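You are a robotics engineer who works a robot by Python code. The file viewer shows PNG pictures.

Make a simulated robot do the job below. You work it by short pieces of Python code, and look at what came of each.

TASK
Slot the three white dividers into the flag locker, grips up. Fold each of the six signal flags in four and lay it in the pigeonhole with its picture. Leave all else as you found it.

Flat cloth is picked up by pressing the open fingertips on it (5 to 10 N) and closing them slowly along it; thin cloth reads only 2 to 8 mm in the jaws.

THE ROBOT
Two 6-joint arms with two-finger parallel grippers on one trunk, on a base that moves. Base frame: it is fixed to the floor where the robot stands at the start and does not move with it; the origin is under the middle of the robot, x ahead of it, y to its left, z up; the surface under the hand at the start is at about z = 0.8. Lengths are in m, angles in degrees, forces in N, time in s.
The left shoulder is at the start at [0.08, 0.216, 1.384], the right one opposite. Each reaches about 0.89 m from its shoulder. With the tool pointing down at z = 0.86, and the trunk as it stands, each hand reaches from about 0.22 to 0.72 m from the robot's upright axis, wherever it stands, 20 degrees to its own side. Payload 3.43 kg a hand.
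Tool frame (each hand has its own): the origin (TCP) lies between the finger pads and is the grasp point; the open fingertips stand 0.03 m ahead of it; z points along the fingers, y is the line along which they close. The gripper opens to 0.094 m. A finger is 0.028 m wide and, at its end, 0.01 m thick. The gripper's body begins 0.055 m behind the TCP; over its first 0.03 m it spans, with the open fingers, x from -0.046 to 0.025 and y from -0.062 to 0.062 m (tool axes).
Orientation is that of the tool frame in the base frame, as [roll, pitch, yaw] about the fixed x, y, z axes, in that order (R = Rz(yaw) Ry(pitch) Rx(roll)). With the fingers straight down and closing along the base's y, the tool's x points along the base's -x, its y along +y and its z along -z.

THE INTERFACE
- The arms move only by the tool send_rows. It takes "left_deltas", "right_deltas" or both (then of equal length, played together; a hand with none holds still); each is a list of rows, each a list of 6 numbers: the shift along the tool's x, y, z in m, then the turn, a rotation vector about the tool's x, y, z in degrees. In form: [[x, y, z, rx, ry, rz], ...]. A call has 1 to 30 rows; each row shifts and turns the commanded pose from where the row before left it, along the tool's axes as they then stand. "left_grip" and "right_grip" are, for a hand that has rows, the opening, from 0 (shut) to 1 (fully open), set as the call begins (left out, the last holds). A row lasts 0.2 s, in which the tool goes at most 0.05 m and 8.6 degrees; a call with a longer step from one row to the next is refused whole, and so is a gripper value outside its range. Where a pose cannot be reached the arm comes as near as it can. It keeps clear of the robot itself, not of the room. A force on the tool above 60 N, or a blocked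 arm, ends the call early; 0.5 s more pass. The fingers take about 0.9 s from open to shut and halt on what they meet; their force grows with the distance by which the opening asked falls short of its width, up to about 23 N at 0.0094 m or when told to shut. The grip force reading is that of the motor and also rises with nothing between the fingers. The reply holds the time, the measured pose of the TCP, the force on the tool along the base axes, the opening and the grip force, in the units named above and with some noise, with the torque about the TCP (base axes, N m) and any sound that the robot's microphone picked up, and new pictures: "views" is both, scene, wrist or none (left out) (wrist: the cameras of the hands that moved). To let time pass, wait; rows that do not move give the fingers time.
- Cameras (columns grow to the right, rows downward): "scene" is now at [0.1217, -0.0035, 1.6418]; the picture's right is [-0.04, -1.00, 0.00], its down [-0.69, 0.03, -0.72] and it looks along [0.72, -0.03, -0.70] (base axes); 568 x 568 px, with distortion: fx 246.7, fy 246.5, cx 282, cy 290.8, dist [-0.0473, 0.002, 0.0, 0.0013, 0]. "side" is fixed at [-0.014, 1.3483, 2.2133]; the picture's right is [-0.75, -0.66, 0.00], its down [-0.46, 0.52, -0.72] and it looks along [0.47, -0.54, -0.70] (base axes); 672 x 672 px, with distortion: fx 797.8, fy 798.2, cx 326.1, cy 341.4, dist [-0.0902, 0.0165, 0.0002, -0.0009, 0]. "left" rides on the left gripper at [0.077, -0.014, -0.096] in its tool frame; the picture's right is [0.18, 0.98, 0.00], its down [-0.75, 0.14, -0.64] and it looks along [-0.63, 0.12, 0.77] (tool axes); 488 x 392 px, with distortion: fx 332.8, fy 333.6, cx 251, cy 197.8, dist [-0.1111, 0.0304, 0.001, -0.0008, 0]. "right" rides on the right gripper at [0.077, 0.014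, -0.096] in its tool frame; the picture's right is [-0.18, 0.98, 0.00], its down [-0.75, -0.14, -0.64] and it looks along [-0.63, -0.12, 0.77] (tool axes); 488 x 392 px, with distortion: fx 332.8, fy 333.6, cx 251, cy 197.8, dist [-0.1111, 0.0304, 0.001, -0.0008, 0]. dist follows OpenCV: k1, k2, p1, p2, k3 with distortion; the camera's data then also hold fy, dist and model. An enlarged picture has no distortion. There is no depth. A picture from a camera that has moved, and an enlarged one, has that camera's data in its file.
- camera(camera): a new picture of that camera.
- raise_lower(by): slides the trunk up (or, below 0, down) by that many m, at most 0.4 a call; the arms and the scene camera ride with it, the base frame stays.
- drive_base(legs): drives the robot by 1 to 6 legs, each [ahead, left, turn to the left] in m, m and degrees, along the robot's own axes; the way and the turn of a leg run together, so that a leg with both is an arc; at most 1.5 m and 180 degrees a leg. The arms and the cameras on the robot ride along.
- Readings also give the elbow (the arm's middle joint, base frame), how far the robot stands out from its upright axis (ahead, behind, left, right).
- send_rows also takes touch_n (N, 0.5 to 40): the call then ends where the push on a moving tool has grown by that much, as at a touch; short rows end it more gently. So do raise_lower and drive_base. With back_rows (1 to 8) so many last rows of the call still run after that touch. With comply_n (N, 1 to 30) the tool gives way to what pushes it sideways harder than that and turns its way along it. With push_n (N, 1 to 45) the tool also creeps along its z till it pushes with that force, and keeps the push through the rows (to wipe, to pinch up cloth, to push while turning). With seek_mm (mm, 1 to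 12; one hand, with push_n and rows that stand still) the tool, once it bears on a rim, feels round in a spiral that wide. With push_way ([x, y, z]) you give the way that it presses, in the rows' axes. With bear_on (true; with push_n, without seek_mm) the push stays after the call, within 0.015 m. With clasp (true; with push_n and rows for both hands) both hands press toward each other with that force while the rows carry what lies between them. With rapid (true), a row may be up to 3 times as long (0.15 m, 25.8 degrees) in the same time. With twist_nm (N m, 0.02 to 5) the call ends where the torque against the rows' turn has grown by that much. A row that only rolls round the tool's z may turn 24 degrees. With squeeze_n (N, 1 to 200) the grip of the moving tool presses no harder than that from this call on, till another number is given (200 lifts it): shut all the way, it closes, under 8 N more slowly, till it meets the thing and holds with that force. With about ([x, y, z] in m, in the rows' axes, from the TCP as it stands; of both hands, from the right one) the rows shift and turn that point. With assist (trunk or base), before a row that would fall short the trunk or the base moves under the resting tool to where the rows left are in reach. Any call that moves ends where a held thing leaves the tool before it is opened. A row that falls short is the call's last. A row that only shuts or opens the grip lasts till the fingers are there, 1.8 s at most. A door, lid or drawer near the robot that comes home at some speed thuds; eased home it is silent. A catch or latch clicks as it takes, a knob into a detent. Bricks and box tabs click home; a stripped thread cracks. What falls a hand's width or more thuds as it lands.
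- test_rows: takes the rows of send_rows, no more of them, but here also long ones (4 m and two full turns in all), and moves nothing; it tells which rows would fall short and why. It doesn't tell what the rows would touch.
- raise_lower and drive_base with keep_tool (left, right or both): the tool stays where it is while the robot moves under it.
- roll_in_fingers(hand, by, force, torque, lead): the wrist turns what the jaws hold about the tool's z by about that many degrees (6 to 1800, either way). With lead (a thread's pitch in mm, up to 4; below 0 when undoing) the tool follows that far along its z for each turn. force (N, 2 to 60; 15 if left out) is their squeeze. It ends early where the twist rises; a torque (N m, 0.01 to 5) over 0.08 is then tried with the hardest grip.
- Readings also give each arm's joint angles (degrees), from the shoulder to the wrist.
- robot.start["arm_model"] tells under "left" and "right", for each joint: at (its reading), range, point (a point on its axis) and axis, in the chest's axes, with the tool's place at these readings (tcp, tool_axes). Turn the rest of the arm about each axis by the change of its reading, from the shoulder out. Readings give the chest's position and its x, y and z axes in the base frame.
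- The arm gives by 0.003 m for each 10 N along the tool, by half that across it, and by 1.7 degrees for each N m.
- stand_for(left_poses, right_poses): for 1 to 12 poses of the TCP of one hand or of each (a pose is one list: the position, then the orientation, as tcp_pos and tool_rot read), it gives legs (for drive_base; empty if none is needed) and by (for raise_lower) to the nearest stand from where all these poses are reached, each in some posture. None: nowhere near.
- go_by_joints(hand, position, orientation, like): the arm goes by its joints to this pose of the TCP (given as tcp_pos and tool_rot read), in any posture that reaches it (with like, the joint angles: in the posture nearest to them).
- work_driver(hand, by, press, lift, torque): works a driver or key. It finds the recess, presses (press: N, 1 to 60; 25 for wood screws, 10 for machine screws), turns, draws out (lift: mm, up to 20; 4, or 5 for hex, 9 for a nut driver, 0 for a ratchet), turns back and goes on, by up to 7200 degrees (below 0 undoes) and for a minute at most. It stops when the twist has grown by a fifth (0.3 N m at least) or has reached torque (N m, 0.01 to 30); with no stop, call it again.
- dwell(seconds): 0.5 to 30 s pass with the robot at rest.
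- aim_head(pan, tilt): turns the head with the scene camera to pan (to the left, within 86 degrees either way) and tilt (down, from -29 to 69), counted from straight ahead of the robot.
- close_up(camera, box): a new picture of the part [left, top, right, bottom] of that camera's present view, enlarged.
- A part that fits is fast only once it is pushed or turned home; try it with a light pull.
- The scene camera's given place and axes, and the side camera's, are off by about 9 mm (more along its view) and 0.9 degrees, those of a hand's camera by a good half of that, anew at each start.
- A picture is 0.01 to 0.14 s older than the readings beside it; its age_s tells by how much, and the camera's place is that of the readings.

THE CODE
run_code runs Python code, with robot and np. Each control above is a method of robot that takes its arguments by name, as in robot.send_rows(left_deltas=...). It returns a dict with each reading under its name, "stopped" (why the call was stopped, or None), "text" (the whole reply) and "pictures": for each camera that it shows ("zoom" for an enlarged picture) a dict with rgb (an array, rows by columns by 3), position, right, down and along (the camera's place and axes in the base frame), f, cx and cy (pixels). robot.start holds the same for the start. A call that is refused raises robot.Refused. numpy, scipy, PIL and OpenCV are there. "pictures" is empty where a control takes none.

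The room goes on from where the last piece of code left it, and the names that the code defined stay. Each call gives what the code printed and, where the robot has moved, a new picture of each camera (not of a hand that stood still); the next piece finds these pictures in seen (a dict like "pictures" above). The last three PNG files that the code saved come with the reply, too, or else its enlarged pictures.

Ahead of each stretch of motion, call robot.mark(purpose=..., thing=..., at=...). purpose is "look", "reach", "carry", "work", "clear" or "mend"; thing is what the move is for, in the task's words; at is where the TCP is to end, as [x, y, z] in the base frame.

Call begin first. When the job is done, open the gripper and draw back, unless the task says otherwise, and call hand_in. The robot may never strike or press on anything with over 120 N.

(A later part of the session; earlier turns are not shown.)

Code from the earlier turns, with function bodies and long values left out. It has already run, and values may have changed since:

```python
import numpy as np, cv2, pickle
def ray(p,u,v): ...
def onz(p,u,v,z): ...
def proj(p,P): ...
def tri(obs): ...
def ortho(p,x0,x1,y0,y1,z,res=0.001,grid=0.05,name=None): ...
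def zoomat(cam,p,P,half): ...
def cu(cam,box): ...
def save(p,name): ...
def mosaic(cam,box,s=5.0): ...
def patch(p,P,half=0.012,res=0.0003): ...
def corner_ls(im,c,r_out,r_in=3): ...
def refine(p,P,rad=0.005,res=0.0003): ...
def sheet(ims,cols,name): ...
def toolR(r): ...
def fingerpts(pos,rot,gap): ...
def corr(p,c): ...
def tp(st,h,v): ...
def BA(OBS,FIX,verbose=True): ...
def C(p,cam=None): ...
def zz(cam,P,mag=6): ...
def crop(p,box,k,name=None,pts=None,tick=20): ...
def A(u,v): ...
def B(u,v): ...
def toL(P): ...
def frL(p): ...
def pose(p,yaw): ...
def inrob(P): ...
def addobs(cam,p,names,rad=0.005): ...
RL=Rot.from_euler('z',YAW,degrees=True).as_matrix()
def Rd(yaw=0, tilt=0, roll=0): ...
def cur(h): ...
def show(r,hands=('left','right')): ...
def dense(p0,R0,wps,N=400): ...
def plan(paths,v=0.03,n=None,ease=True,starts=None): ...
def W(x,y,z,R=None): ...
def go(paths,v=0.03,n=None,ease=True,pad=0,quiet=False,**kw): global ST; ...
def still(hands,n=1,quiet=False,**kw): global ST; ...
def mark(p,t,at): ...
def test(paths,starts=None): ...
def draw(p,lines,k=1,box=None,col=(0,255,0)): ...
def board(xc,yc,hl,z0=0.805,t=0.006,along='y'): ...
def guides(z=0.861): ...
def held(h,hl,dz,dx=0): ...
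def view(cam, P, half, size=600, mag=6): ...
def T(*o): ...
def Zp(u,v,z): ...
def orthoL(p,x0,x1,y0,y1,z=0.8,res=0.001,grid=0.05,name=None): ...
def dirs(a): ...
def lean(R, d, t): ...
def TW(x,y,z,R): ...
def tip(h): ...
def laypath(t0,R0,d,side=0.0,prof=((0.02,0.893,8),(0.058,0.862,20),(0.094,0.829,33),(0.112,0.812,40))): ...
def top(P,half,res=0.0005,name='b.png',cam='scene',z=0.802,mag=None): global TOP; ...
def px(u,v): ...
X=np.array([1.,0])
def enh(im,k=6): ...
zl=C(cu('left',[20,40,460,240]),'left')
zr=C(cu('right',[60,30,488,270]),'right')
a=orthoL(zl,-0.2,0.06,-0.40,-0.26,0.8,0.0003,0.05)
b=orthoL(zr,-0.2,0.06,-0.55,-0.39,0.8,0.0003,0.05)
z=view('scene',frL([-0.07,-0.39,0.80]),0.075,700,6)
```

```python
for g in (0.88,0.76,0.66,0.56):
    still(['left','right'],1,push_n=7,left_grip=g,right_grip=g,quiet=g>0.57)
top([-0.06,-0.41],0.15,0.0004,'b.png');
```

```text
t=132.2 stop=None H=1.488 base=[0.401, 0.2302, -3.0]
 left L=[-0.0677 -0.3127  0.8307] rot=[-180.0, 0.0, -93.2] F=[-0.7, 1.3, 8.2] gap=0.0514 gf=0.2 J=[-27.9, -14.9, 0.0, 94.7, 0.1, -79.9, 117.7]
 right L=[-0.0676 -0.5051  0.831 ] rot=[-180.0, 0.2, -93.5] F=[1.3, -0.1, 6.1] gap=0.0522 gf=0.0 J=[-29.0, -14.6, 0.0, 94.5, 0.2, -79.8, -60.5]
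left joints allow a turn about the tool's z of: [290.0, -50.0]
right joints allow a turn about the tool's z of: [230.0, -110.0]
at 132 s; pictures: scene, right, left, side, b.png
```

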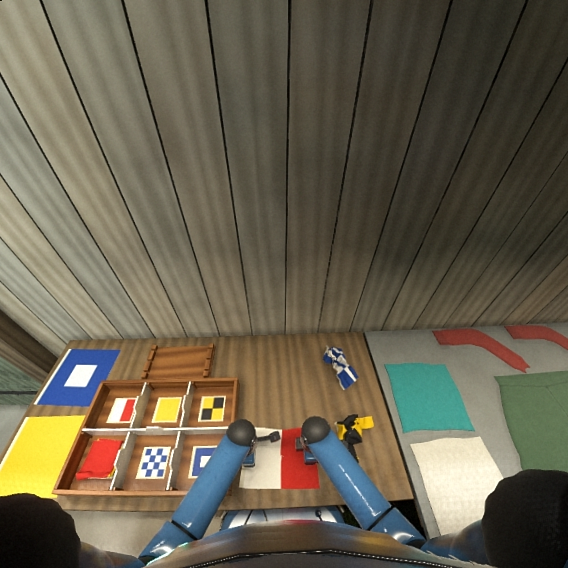

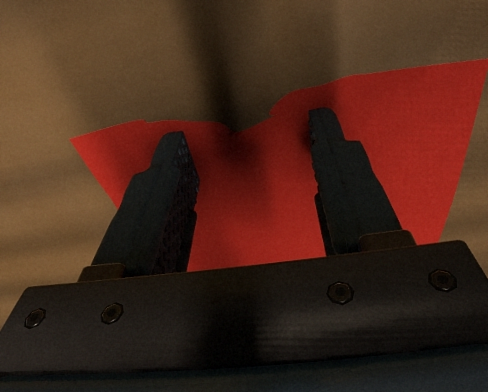

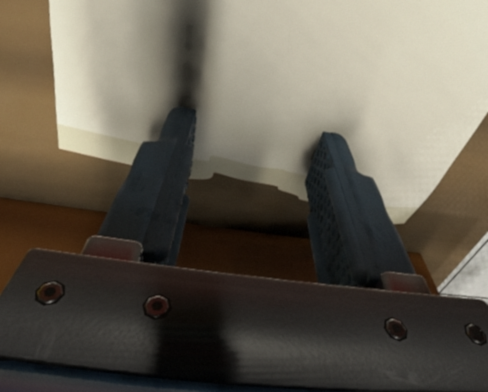

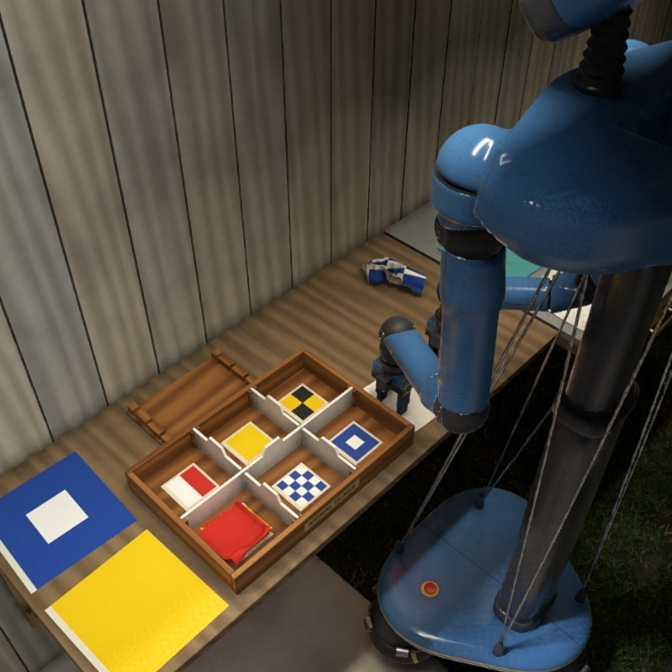

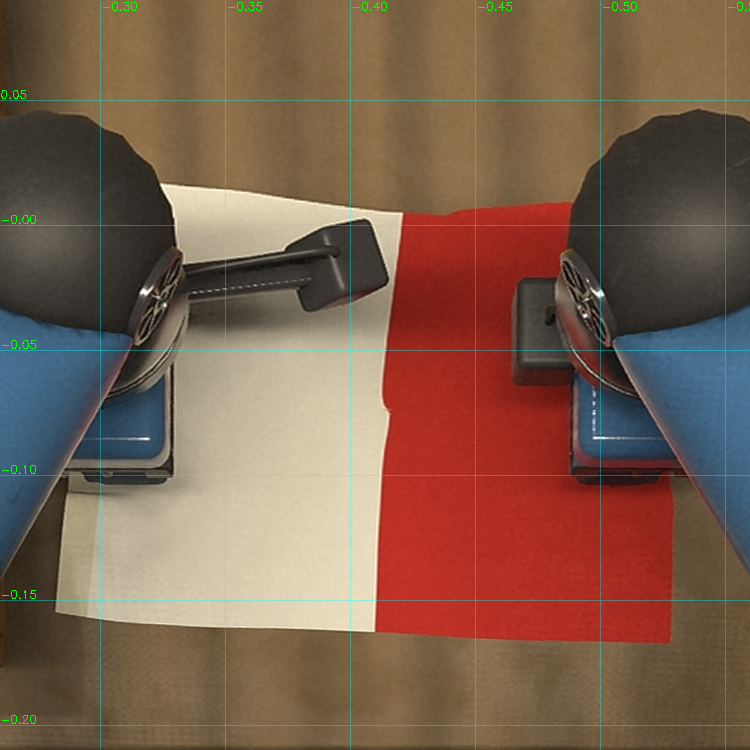

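```python
a=cu('right',[170,70,330,198]); b=cu('left',[170,110,330,238])
g=lambda im,k: np.clip((im/255.)**k*255,0,255).astype(np.uint8)
save(np.vstack([np.hstack([g(a['rgb'],0.55),b['rgb']]),np.hstack([enh(a['rgb'],8),enh(b['rgb'],6)])]),'a.png')
z=view('scene',frL([-0.07,-0.415,0.80]),0.05,600,6); z2=view('side',frL([-0.09,-0.32,0.80]),0.09,600,6); save(np.hstack([z['rgb'],z2['rgb']]),'c.png')
```

```text
at 132 s; pictures: a.png, c.png
```

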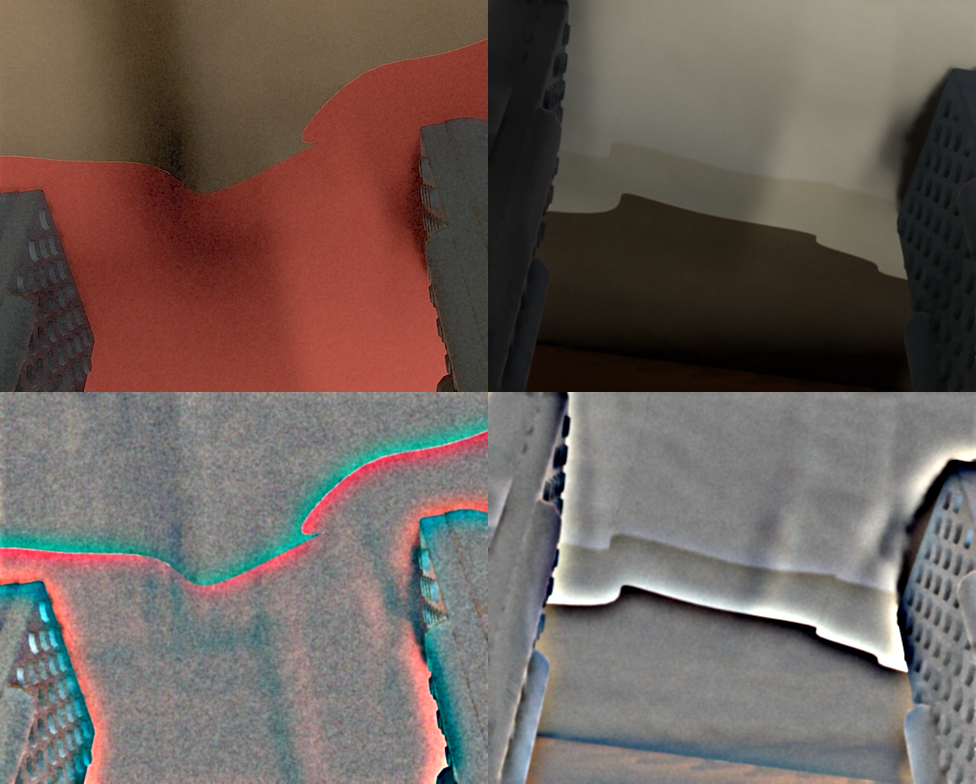

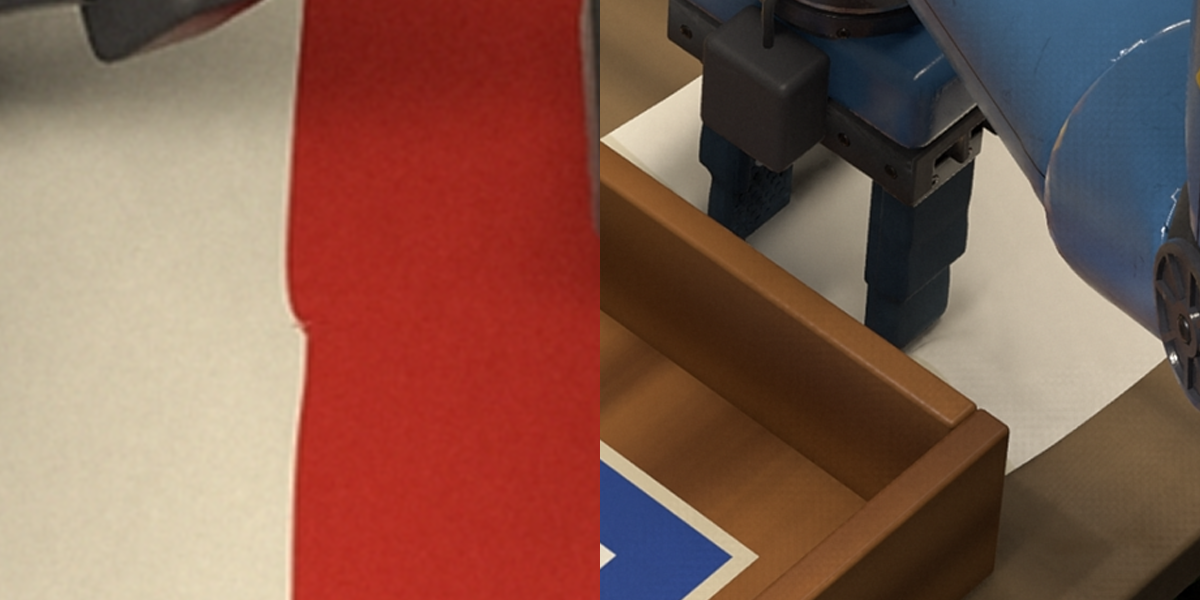

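```python
mark('mend','red and white signal flag',[-0.178,-0.312,0.831])
ST=robot.drive_base(legs=[[-0.11,0,0]]); show(ST)
top([-0.17,-0.41],0.15,0.0004,'b.png');
save(view('side',frL([-0.2,-0.41,0.79]),0.16,800,4),'a.png')
```

```text
t=134.5 stop=None H=1.488 base=[0.2932, 0.2382, -3.3]
 left L=[-0.1751 -0.3131  0.8307] rot=[179.9, -0.1, -93.2] F=[-0.2, 1.0, 7.4] gap=0.0520 gf=0.0 J=[-27.9, -14.9, 0.0, 94.6, 0.1, -79.9, 117.6]
 right L=[-0.1758 -0.5051  0.831 ] rot=[-180.0, 0.2, -93.5] F=[0.5, 0.6, 6.1] gap=0.0520 gf=0.0 J=[-29.1, -14.6, 0.0, 94.5, 0.2, -79.9, -60.4]
at 135 s; pictures: scene, right, left, side, b.png, a.png
```

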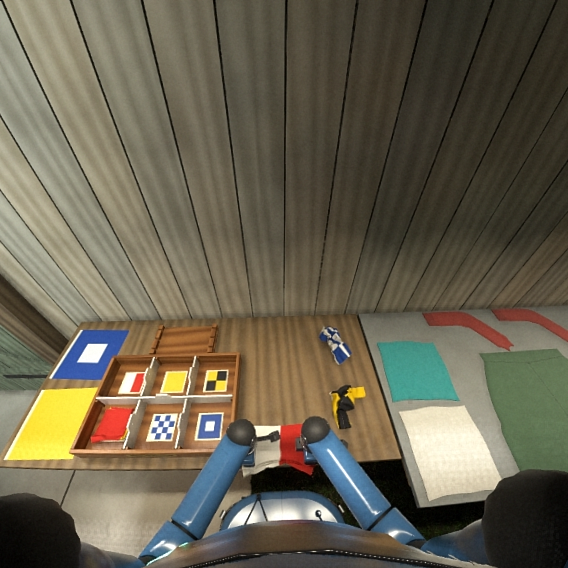

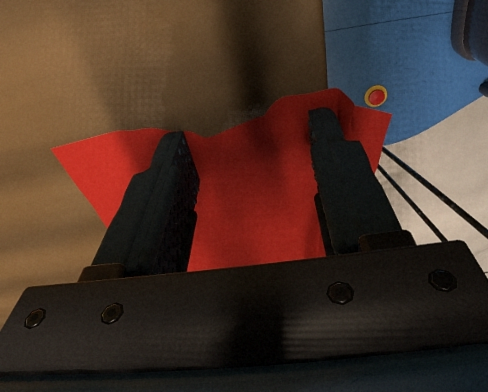

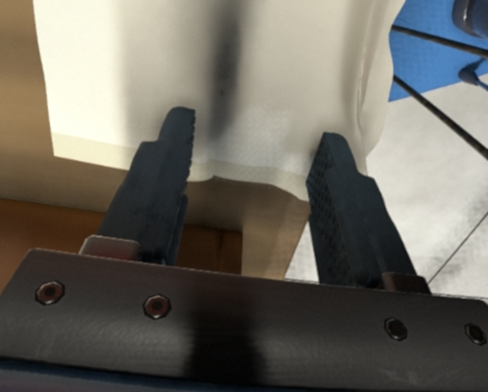

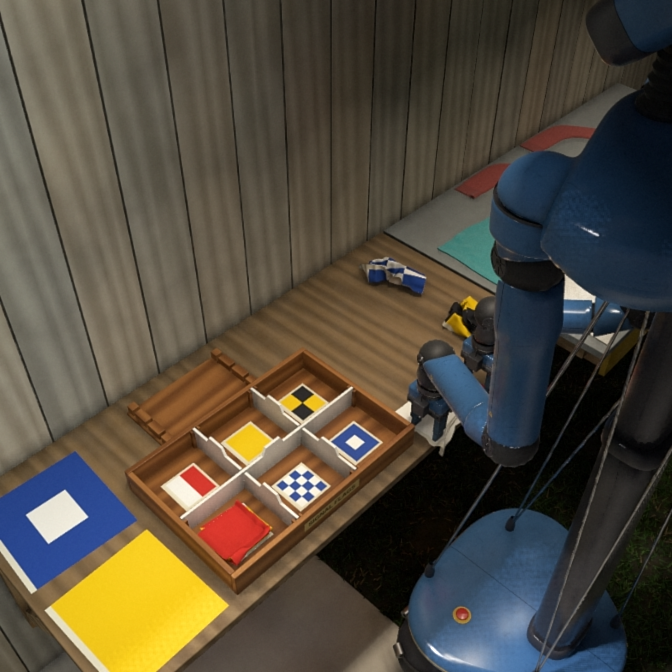

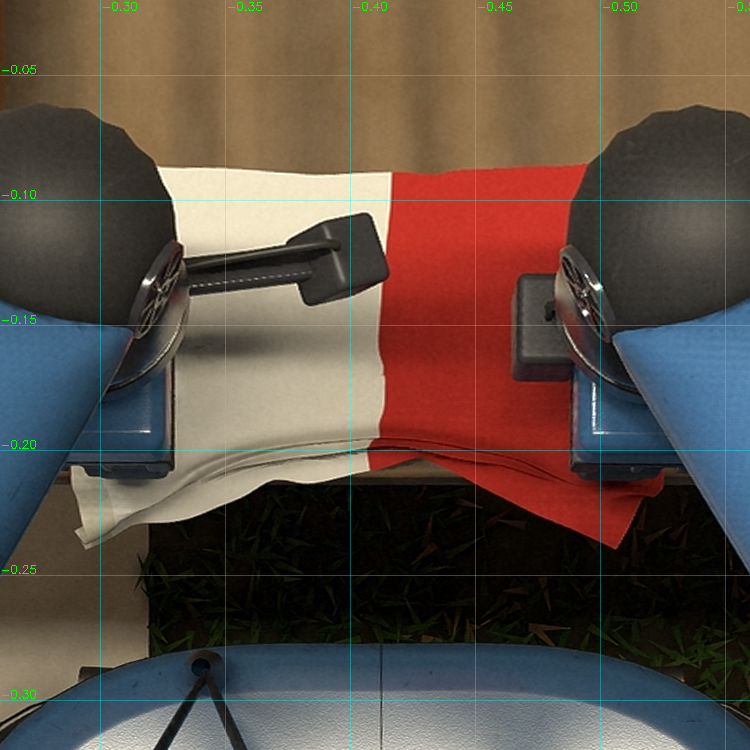

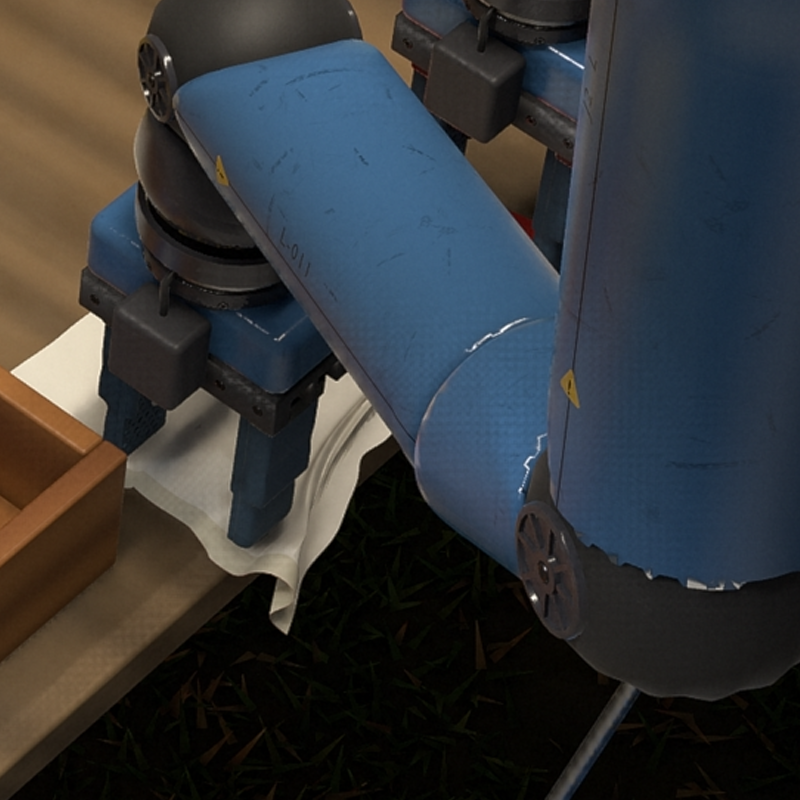

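```python
save(view('scene',frL([-0.2,-0.41,0.80]),0.085,900,6),'a.png')
a=cu('right',[250,50,450,210]); b=cu('left',[240,0,488,200])
save(np.hstack([g(a['rgb'],0.55),b['rgb']]),'b.png')
save(view('side',frL([-0.2,-0.33,0.79]),0.07,700,6),'c.png')
```

```text
at 135 s; pictures: a.png, b.png, c.png
```

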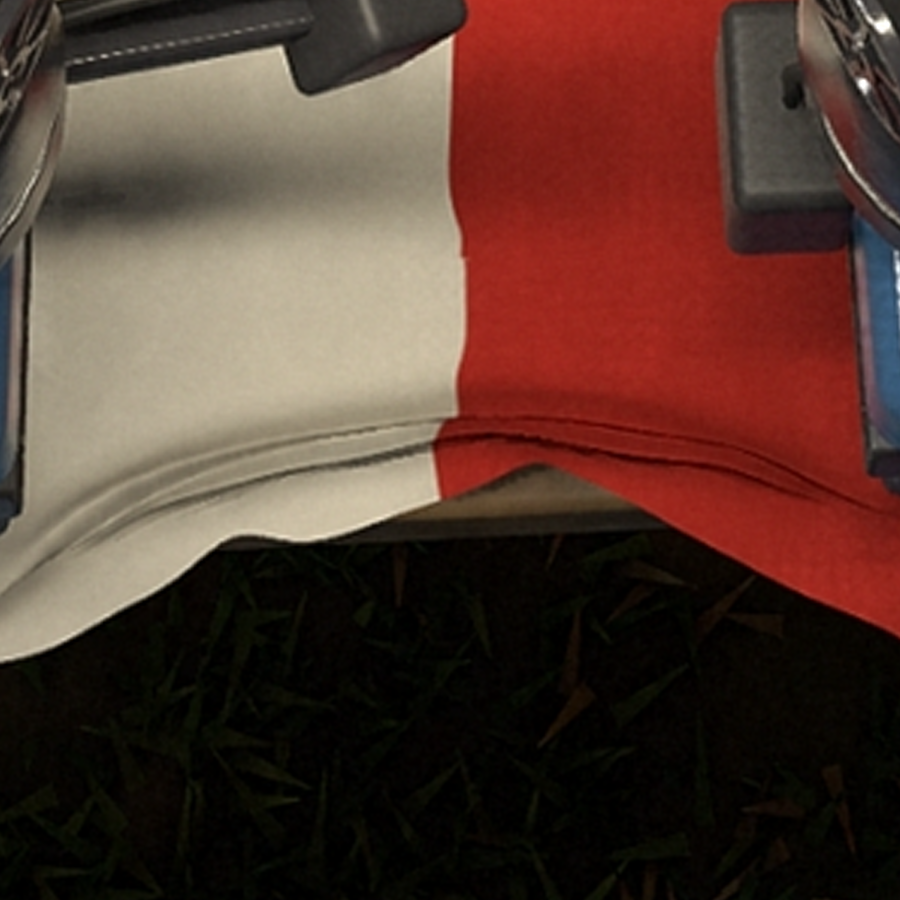

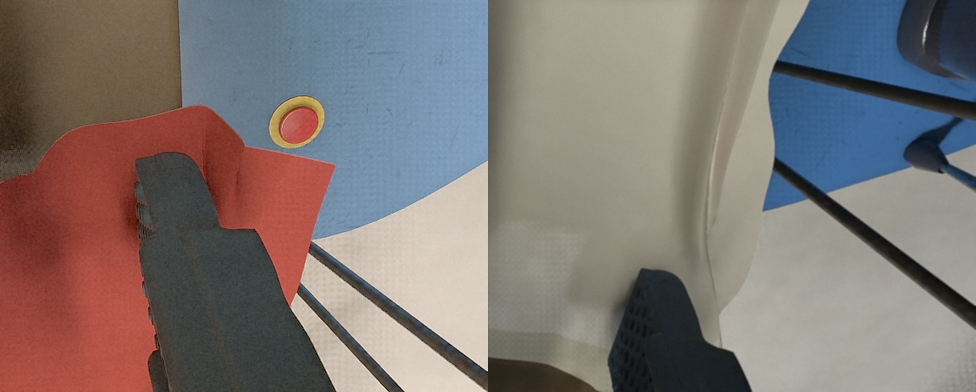

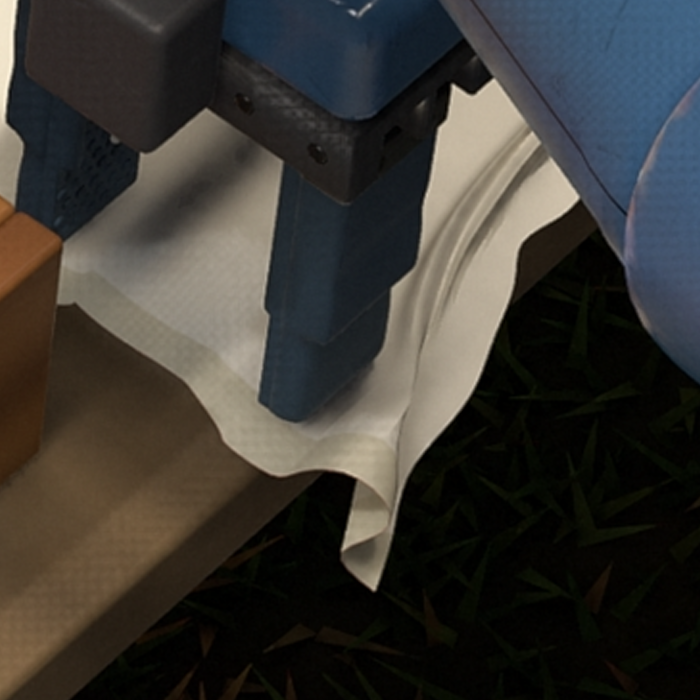

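```python
a=toL(cur('left')[0]); b=toL(cur('right')[0])
w={'left':[W(a[0]-0.036,a[1],a[2])],'right':[W(b[0]-0.036,b[1],b[2])]}
t=test(w)
if 'short' not in t['text']: go(w,v=0.006,push_n=7)
top([-0.19,-0.41],0.15,0.0004,'b.png');
save(view('side',frL([-0.21,-0.36,0.78]),0.12,800,5),'a.png')
```

```text
every row is in reach
t=137.2 stop=None H=1.488 base=[0.2932, 0.2382, -3.3]
 left L=[-0.2087 -0.3136  0.8303] rot=[-179.3, -0.1, -93.3] F=[3.1, 1.9, 5.0] gap=0.0526 gf=1.1 J=[-32.4, -19.7, 0.0, 98.3, -0.3, -78.0, 122.2]
 right L=[-0.2103 -0.5044  0.8307] rot=[-179.4, 0.2, -93.5] F=[4.4, 0.1, 6.2] gap=0.0524 gf=0.9 J=[-34.1, -19.3, 0.0, 98.1, -0.2, -78.2, -55.4]
left joints allow a turn about the tool's z of: [290.0, -50.0]
right joints allow a turn about the tool's z of: [220.0, -110.0]
at 137 s; pictures: scene, right, left, side, b.png, a.png
```

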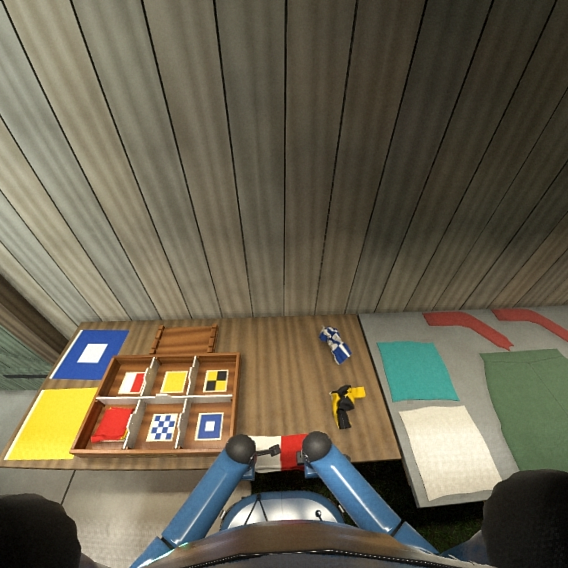

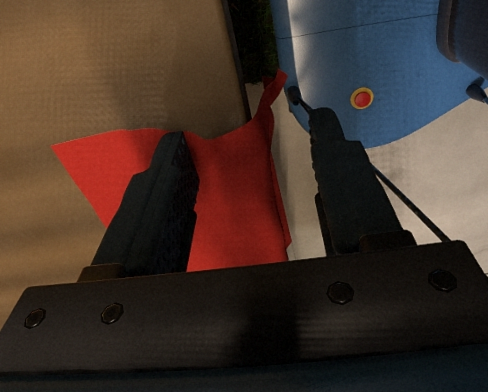

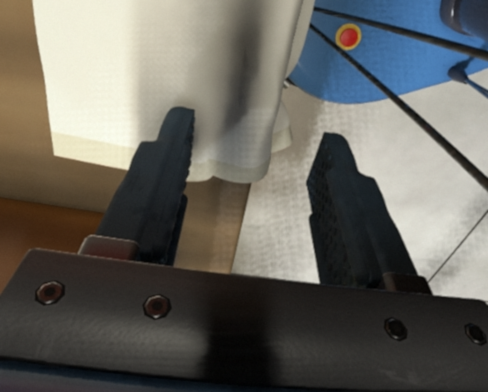

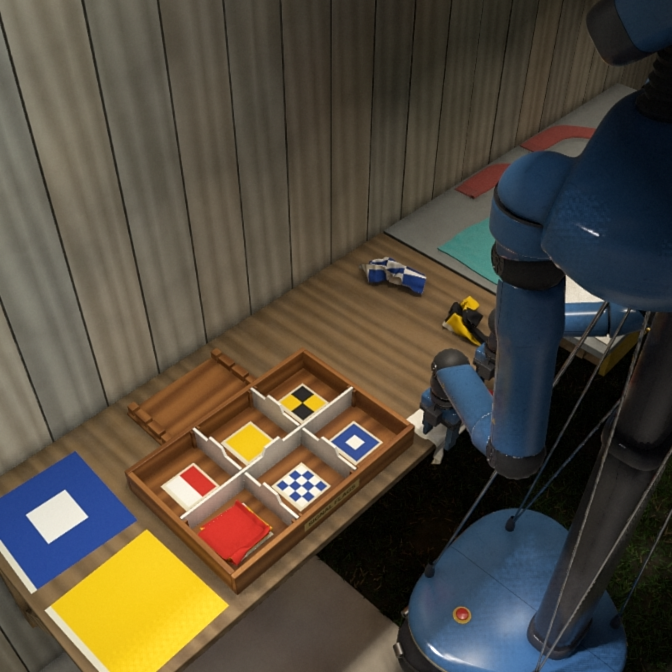

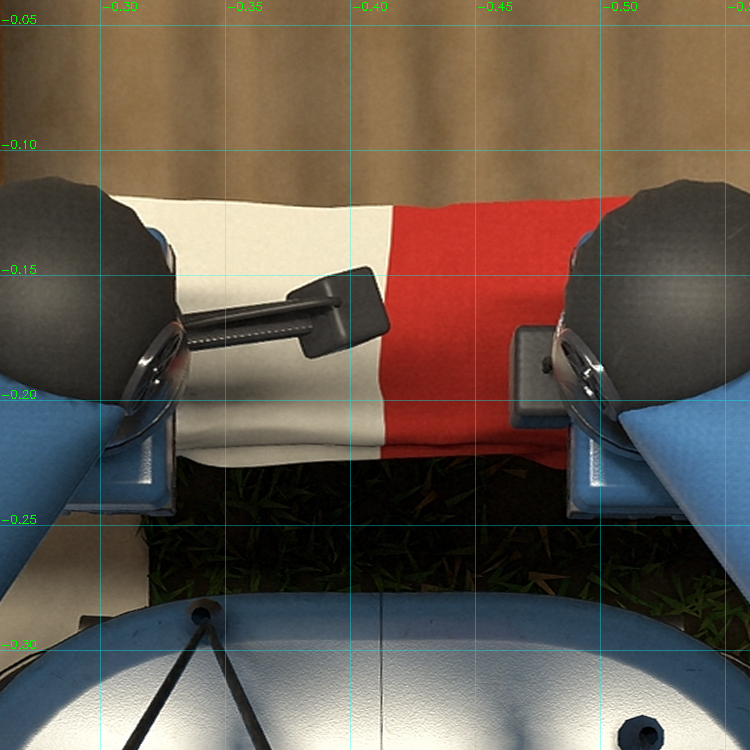

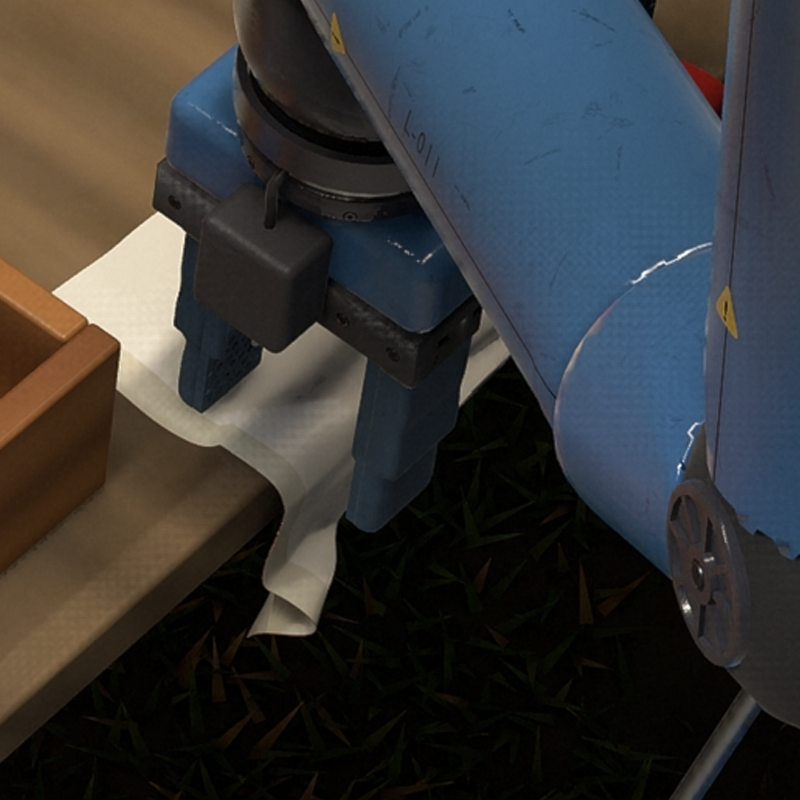

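```python
save(view('scene',frL([-0.215,-0.41,0.77]),0.1,900,6),'a.png')
a=cu('right',[200,50,360,260]); b=cu('left',[190,0,400,200])
save(np.hstack([g(a['rgb'],0.55),b['rgb']]),'b.png')
save(view('side',frL([-0.21,-0.30,0.76]),0.06,700,6),'c.png')
```

```text
at 137 s; pictures: a.png, b.png, c.png
```

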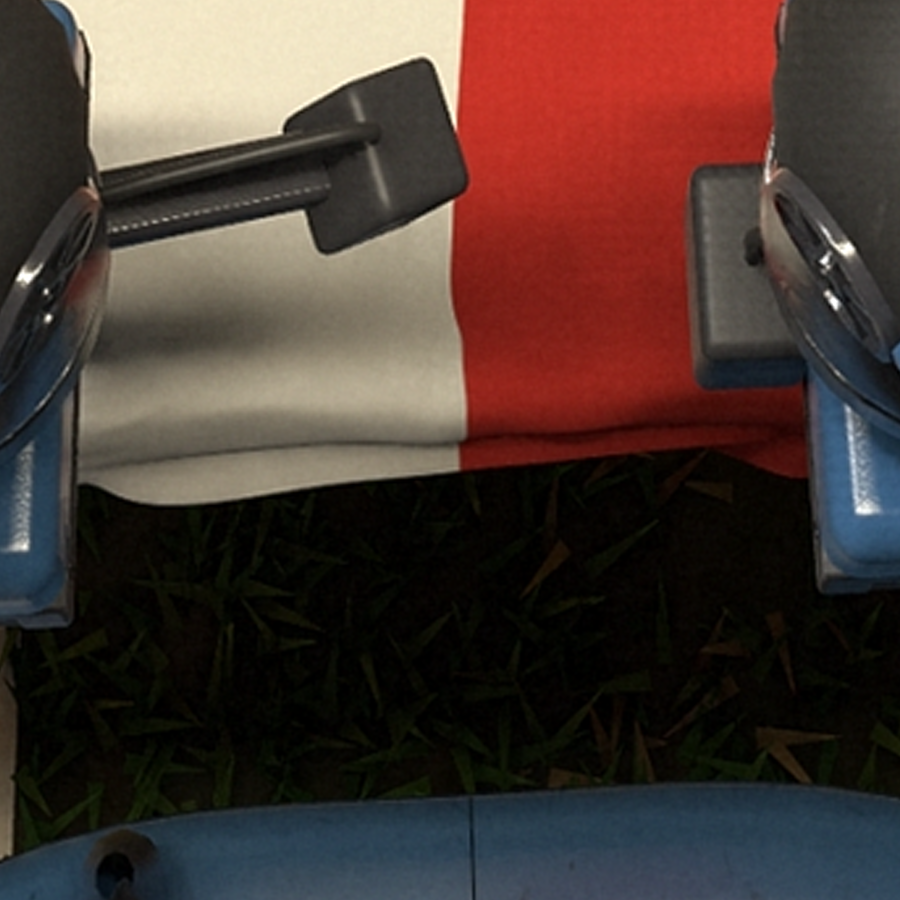

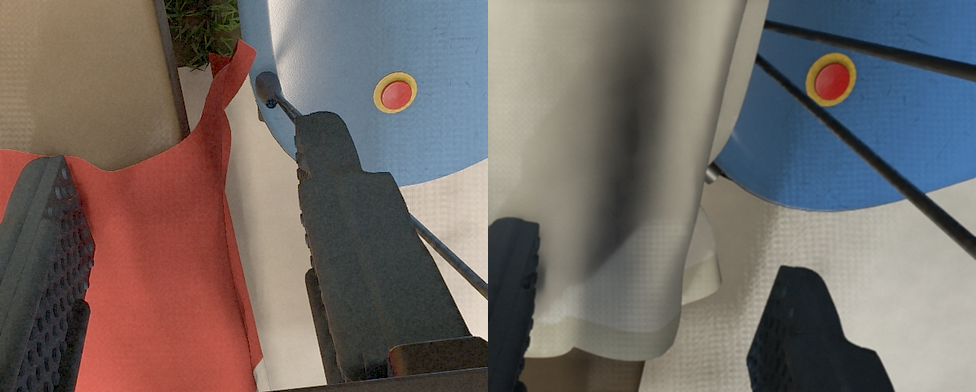

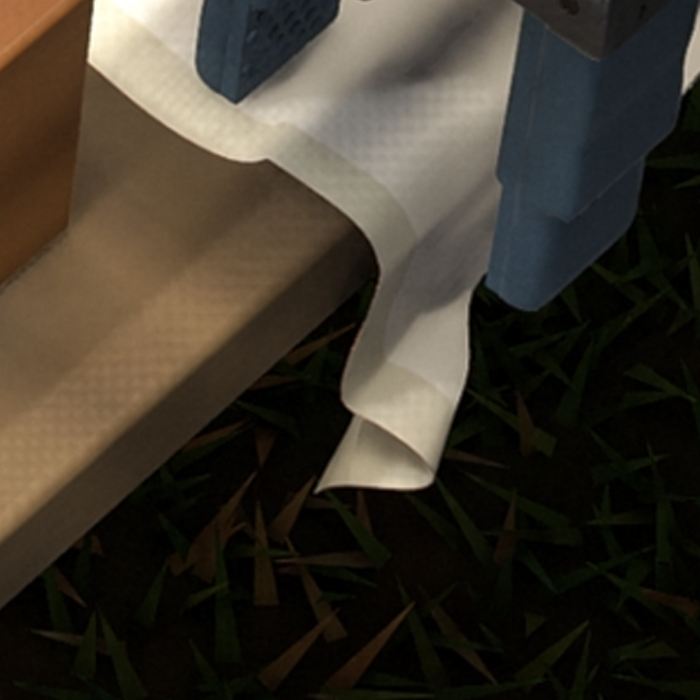

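```python
vs=view('scene',frL([-0.215,-0.41,0.77]),0.1,900,6); ar=C(a,'right'); vd=view('side',frL([-0.21,-0.30,0.76]),0.06,700,6)
P,r=tri([(vs,460,470),(ar,262,360)]); print('hem middle',toL(P),r)
def onx(p,u,v,x):
    o,d=ray(p,u,v); o=toL(o); d=RL.T@d; return o+d*(x-o[0])/d[0]
def ony(p,u,v,y):
    o,d=ray(p,u,v); o=toL(o); d=RL.T@d; return o+d*(y-o[1])/d[1]
for uv in [(90,65),(265,160),(378,270),(342,398),(435,480),(317,492)]: print(uv,ony(vd,*uv,-0.288))
for uv in [(190,137),(243,40),(212,55)]: print(uv,ony(ar,*uv,-0.525))
z=cu('right',[240,50,320,130]); z2=cu('right',[250,160,320,265]); save(np.hstack([g(z['rgb'],0.5),g(z2['rgb'],0.5)]),'b.png')
```

```text
hem middle [-0.2192 -0.4121  0.7758] [0.0003, 0.0003]
(90, 65) [-0.158  -0.288   0.8026]
(265, 160) [-0.1957 -0.288   0.8095]
(378, 270) [-0.2208 -0.288   0.8022]
(342, 398) [-0.2175 -0.288   0.7645]
(435, 480) [-0.2381 -0.288   0.7607]
(317, 492) [-0.2152 -0.288   0.7363]
(190, 137) [-0.2132 -0.525   0.8153]
(243, 40) [-0.2268 -0.525   0.7651]
(212, 55) [-0.2184 -0.525   0.7719]
at 137 s; pictures: b.png
```

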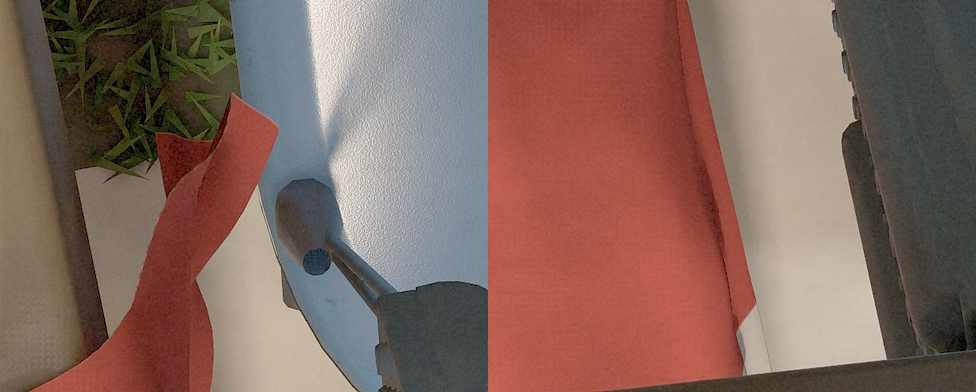

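```python
mark('mend','red and white signal flag',[-0.07,-0.32,0.833])
def pivot_path(h,off,moves):
    # off: point in tool axes that stays on the table; moves: list of (dx,dy,R)
    p,R=cur(h); q=p+R@np.array(off); return [(q+RL@np.array([dx,dy,0])-R2@np.array(off),R2) for dx,dy,R2 in moves]
print(cur('left')[1][:,1])
w={h:pivot_path(h,[0,-0.033,0.03],[(0.008,0,lean(Rd(90),-X,5)),(0.14,-0.008,lean(Rd(90),-X,5))]) for h in('left','right')}
print([toL(x[0]) for x in w['left']])
t=test(w)
if 'short' not in t['text'] and (RL.T@cur('left')[1][:,1])[0]<0: go(w,v=0.009,push_n=7)
top([-0.11,-0.41],0.16,0.0004,'b.png');
save(view('side',frL([-0.15,-0.38,0.79]),0.14,800,4.5),'a.png')
```

```text
[-0.9983  0.0575 -0.0122]
[array([-0.1976, -0.3138,  0.8335]), array([-0.0656, -0.3218,  0.8335])]
every row is in reach
t=141.8 stop=None H=1.488 base=[0.2932, 0.2382, -3.3]
 left L=[-0.0676 -0.3217  0.8338] rot=[174.8, 0.0, -93.4] F=[-2.4, -0.8, 9.4] gap=0.0514 gf=0.1 J=[-19.8, 4.1, 0.0, 75.9, 1.8, -85.0, 109.3]
 right L=[-0.0698 -0.5127  0.8338] rot=[175.2, 0.1, -93.2] F=[-4.4, -1.3, 10.3] gap=0.0514 gf=0.0 J=[-18.5, 2.9, 0.0, 77.3, 1.7, -84.8, -71.6]
left joints allow a turn about the tool's z of: [280.0, -60.0]
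right joints allow a turn about the tool's z of: [240.0, -100.0]
at 142 s; pictures: scene, right, left, side, b.png, a.png
```

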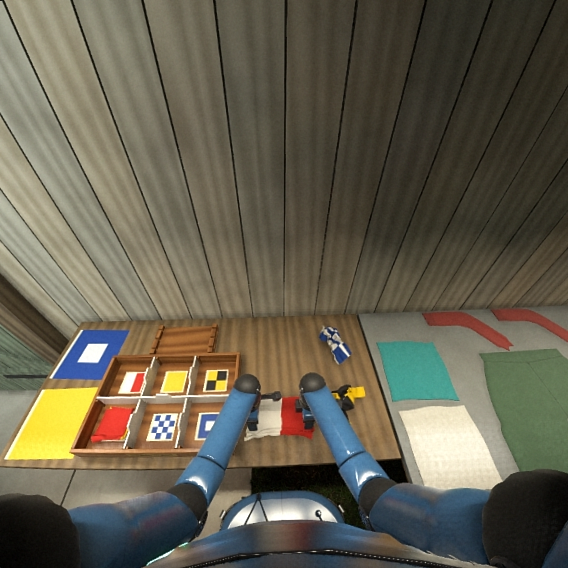

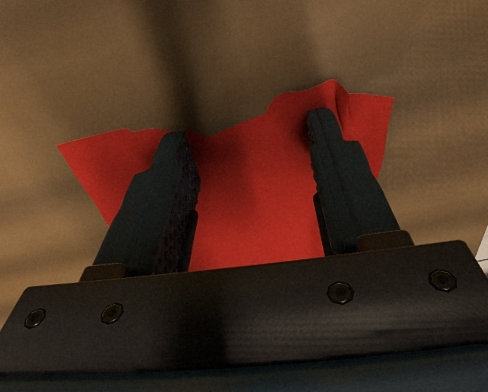

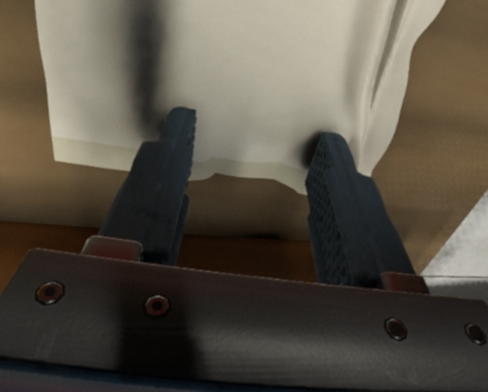

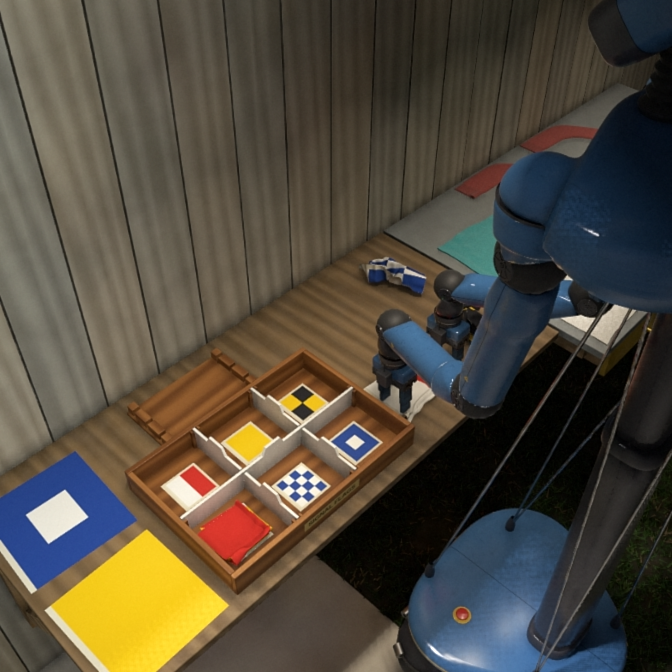

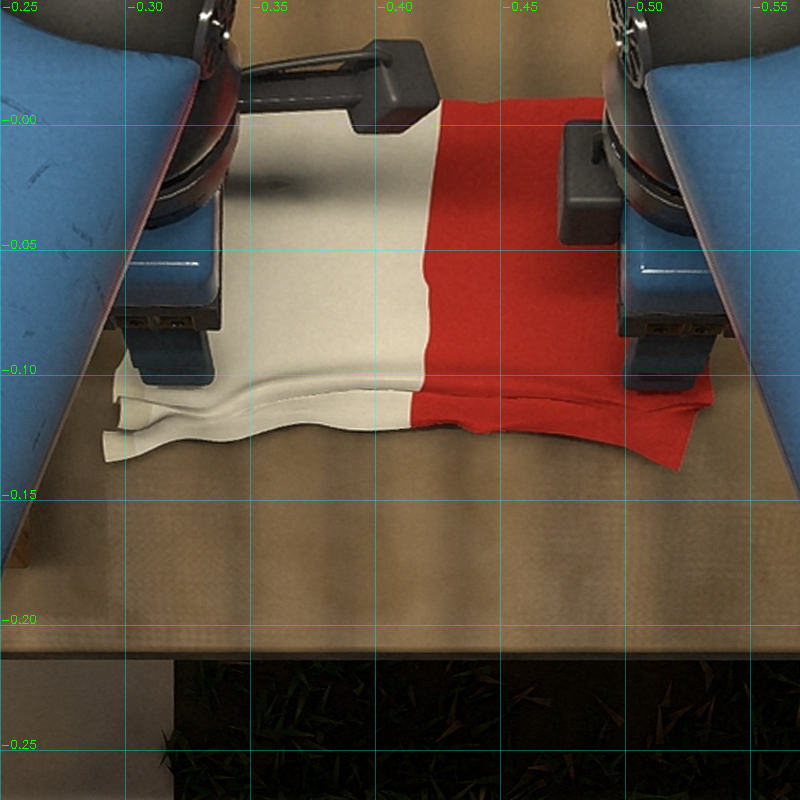

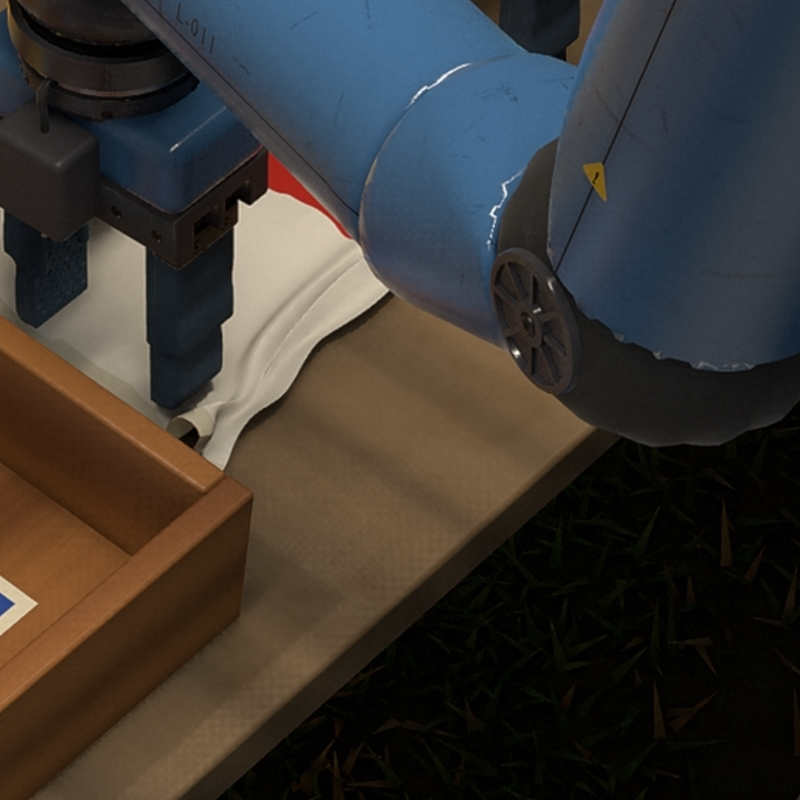

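```python
zl=C(seen['left'],'left'); zr=C(seen['right'],'right')
print('far edge left',[toL(onz(zl,u,v,0.8))[:2] for u,v in((55,161),(46,90),(36,5))])
print('far edge right',[toL(onz(zr,u,v,0.8))[:2] for u,v in((57,146),(108,226))],'near right',toL(onz(zr,394,98,0.8))[:2])
def press_pose(x,y,z,R,side):
    # lowest fingertip edge (shut fingers) at x,y,z; side=+1: the tool's +y finger
    off=np.array([0,side*0.008,0.03]); return (frL([x,y,z])-R@off,R)
RN=lean(Rd(90),X,10); RF=lean(Rd(90),-X,10)
w={'left':[W(-0.075,-0.322,0.865,Rd(90)),press_pose(-0.121,-0.325,0.84,RN,1),press_pose(-0.121,-0.325,0.83,RN,1),press_pose(-0.121,-0.325,0.807,RN,1)],
   'right':[W(-0.055,-0.51,0.865,lean(Rd(90),-X,6)),press_pose(-0.002,-0.46,0.845,RF,-1),press_pose(-0.002,-0.335,0.83,RF,-1),press_pose(-0.002,-0.33,0.807,RF,-1)]}
w2={'left':w['left']+[press_pose(-0.18,-0.325,0.802,RN,1)],'right':w['right']+[press_pose(0.055,-0.33,0.802,RF,-1)]}
t=test(w2)
```

```text
far edge left [array([ 0.0159, -0.3009]), array([ 0.0135, -0.3348]), array([ 0.0115, -0.3654])]
far edge right [array([ 0.013 , -0.5321]), array([ 0.0121, -0.4814])] near right [-0.137 -0.522]
right hand would fall short: row 4, 5 (row 4: the arm is stretched; short by 0.011 m and 0.0 degrees; the last pose is in reach with the trunk moved by -0.2 m; with assist the robot looks for a place from which the rows are in reach)
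at 142 s; pictures: scene, side
```

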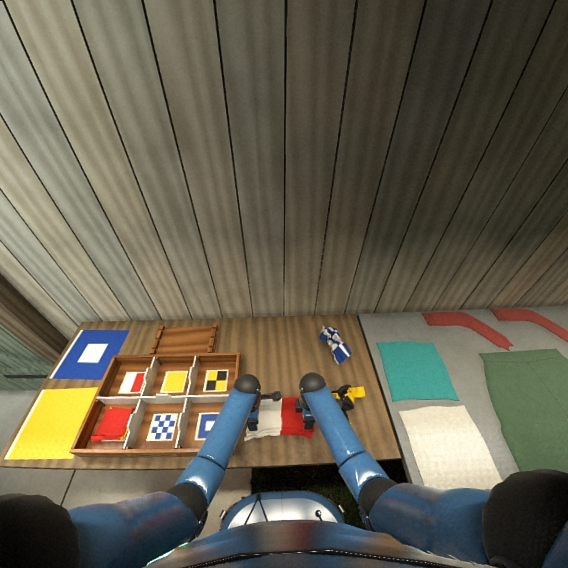

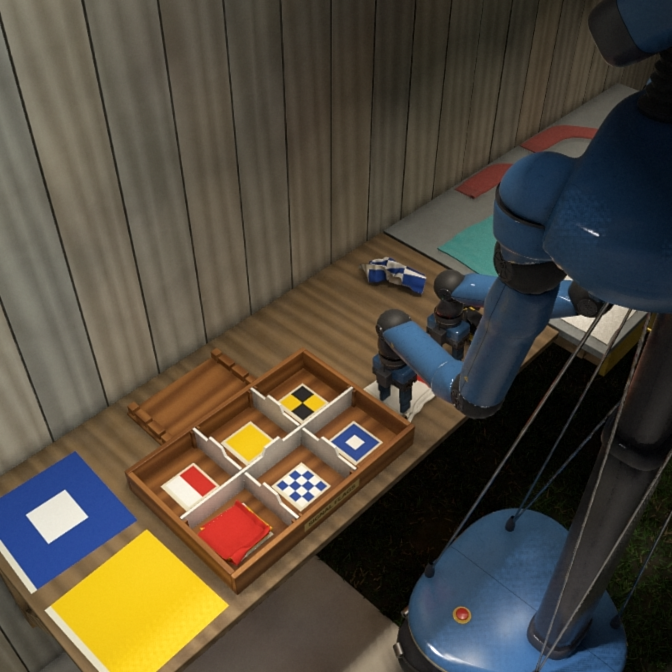

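```python
mark('mend','red and white signal flag',[-0.118,-0.325,0.832])
go({'left':[W(-0.075,-0.322,0.868,Rd(90))],'right':[W(-0.06,-0.51,0.868,lean(Rd(90),-X,6))]},v=0.02,quiet=True)
ST=robot.raise_lower(by=-0.115,keep_tool='both'); show(ST)
w={'left':[press_pose(-0.121,-0.325,0.835,RN,1),press_pose(-0.121,-0.325,0.825,RN,1),press_pose(-0.121,-0.325,0.807,RN,1)],
   'right':[press_pose(0.005,-0.46,0.838,RF,-1),press_pose(0.005,-0.335,0.828,RF,-1),press_pose(0.005,-0.33,0.807,RF,-1)]}
w2={'left':w['left']+[press_pose(-0.19,-0.325,0.802,RN,1)],'right':w['right']+[press_pose(0.05,-0.33,0.802,RF,-1)]}
t=test(w2)
if 'short' not in t['text']:
    go(w,v=0.03,left_grip=0.0,right_grip=0.0)
save(view('side',frL([-0.06,-0.35,0.86]),0.18,800,4),'a.png')
```

```text
t=145.0 stop=None H=1.373 base=[0.2932, 0.2382, -3.3]
 left L=[-0.0739 -0.3214  0.8636] rot=[179.3, 0.3, -92.9] F=[-0.2, 1.4, -2.0] gap=0.0522 gf=0.0 J=[-21.3, -0.9, 0.0, 108.0, 0.0, -107.8, 111.4]
 right L=[-0.0574 -0.5109  0.8647] rot=[173.0, -0.1, -92.8] F=[0.9, 0.2, -0.4] gap=0.0520 gf=0.0 J=[-18.0, 4.3, 0.0, 101.9, 2.2, -112.9, -71.5]
every row is in reach
t=147.2 stop=None H=1.374 base=[0.2932, 0.2382, -3.3]
 left L=[-0.1187 -0.3249  0.8374] rot=[-170.2, -0.5, -92.8] F=[-1.2, 2.1, -1.4] gap=0.0000 gf=18.3 J=[-27.8, -13.2, 0.0, 114.7, -4.2, -92.6, 117.5]
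 right L=[ 0.0023 -0.3295  0.837 ] rot=[169.9, -0.2, -93.1] F=[1.1, -1.8, 1.5] gap=0.0000 gf=17.8 J=[-34.7, 28.9, 0.0, 61.4, 5.6, -98.6, -54.7]
left joints allow a turn about the tool's z of: [290.0, -50.0]
right joints allow a turn about the tool's z of: [220.0, -110.0]
at 147 s; pictures: scene, right, left, side, a.png
```

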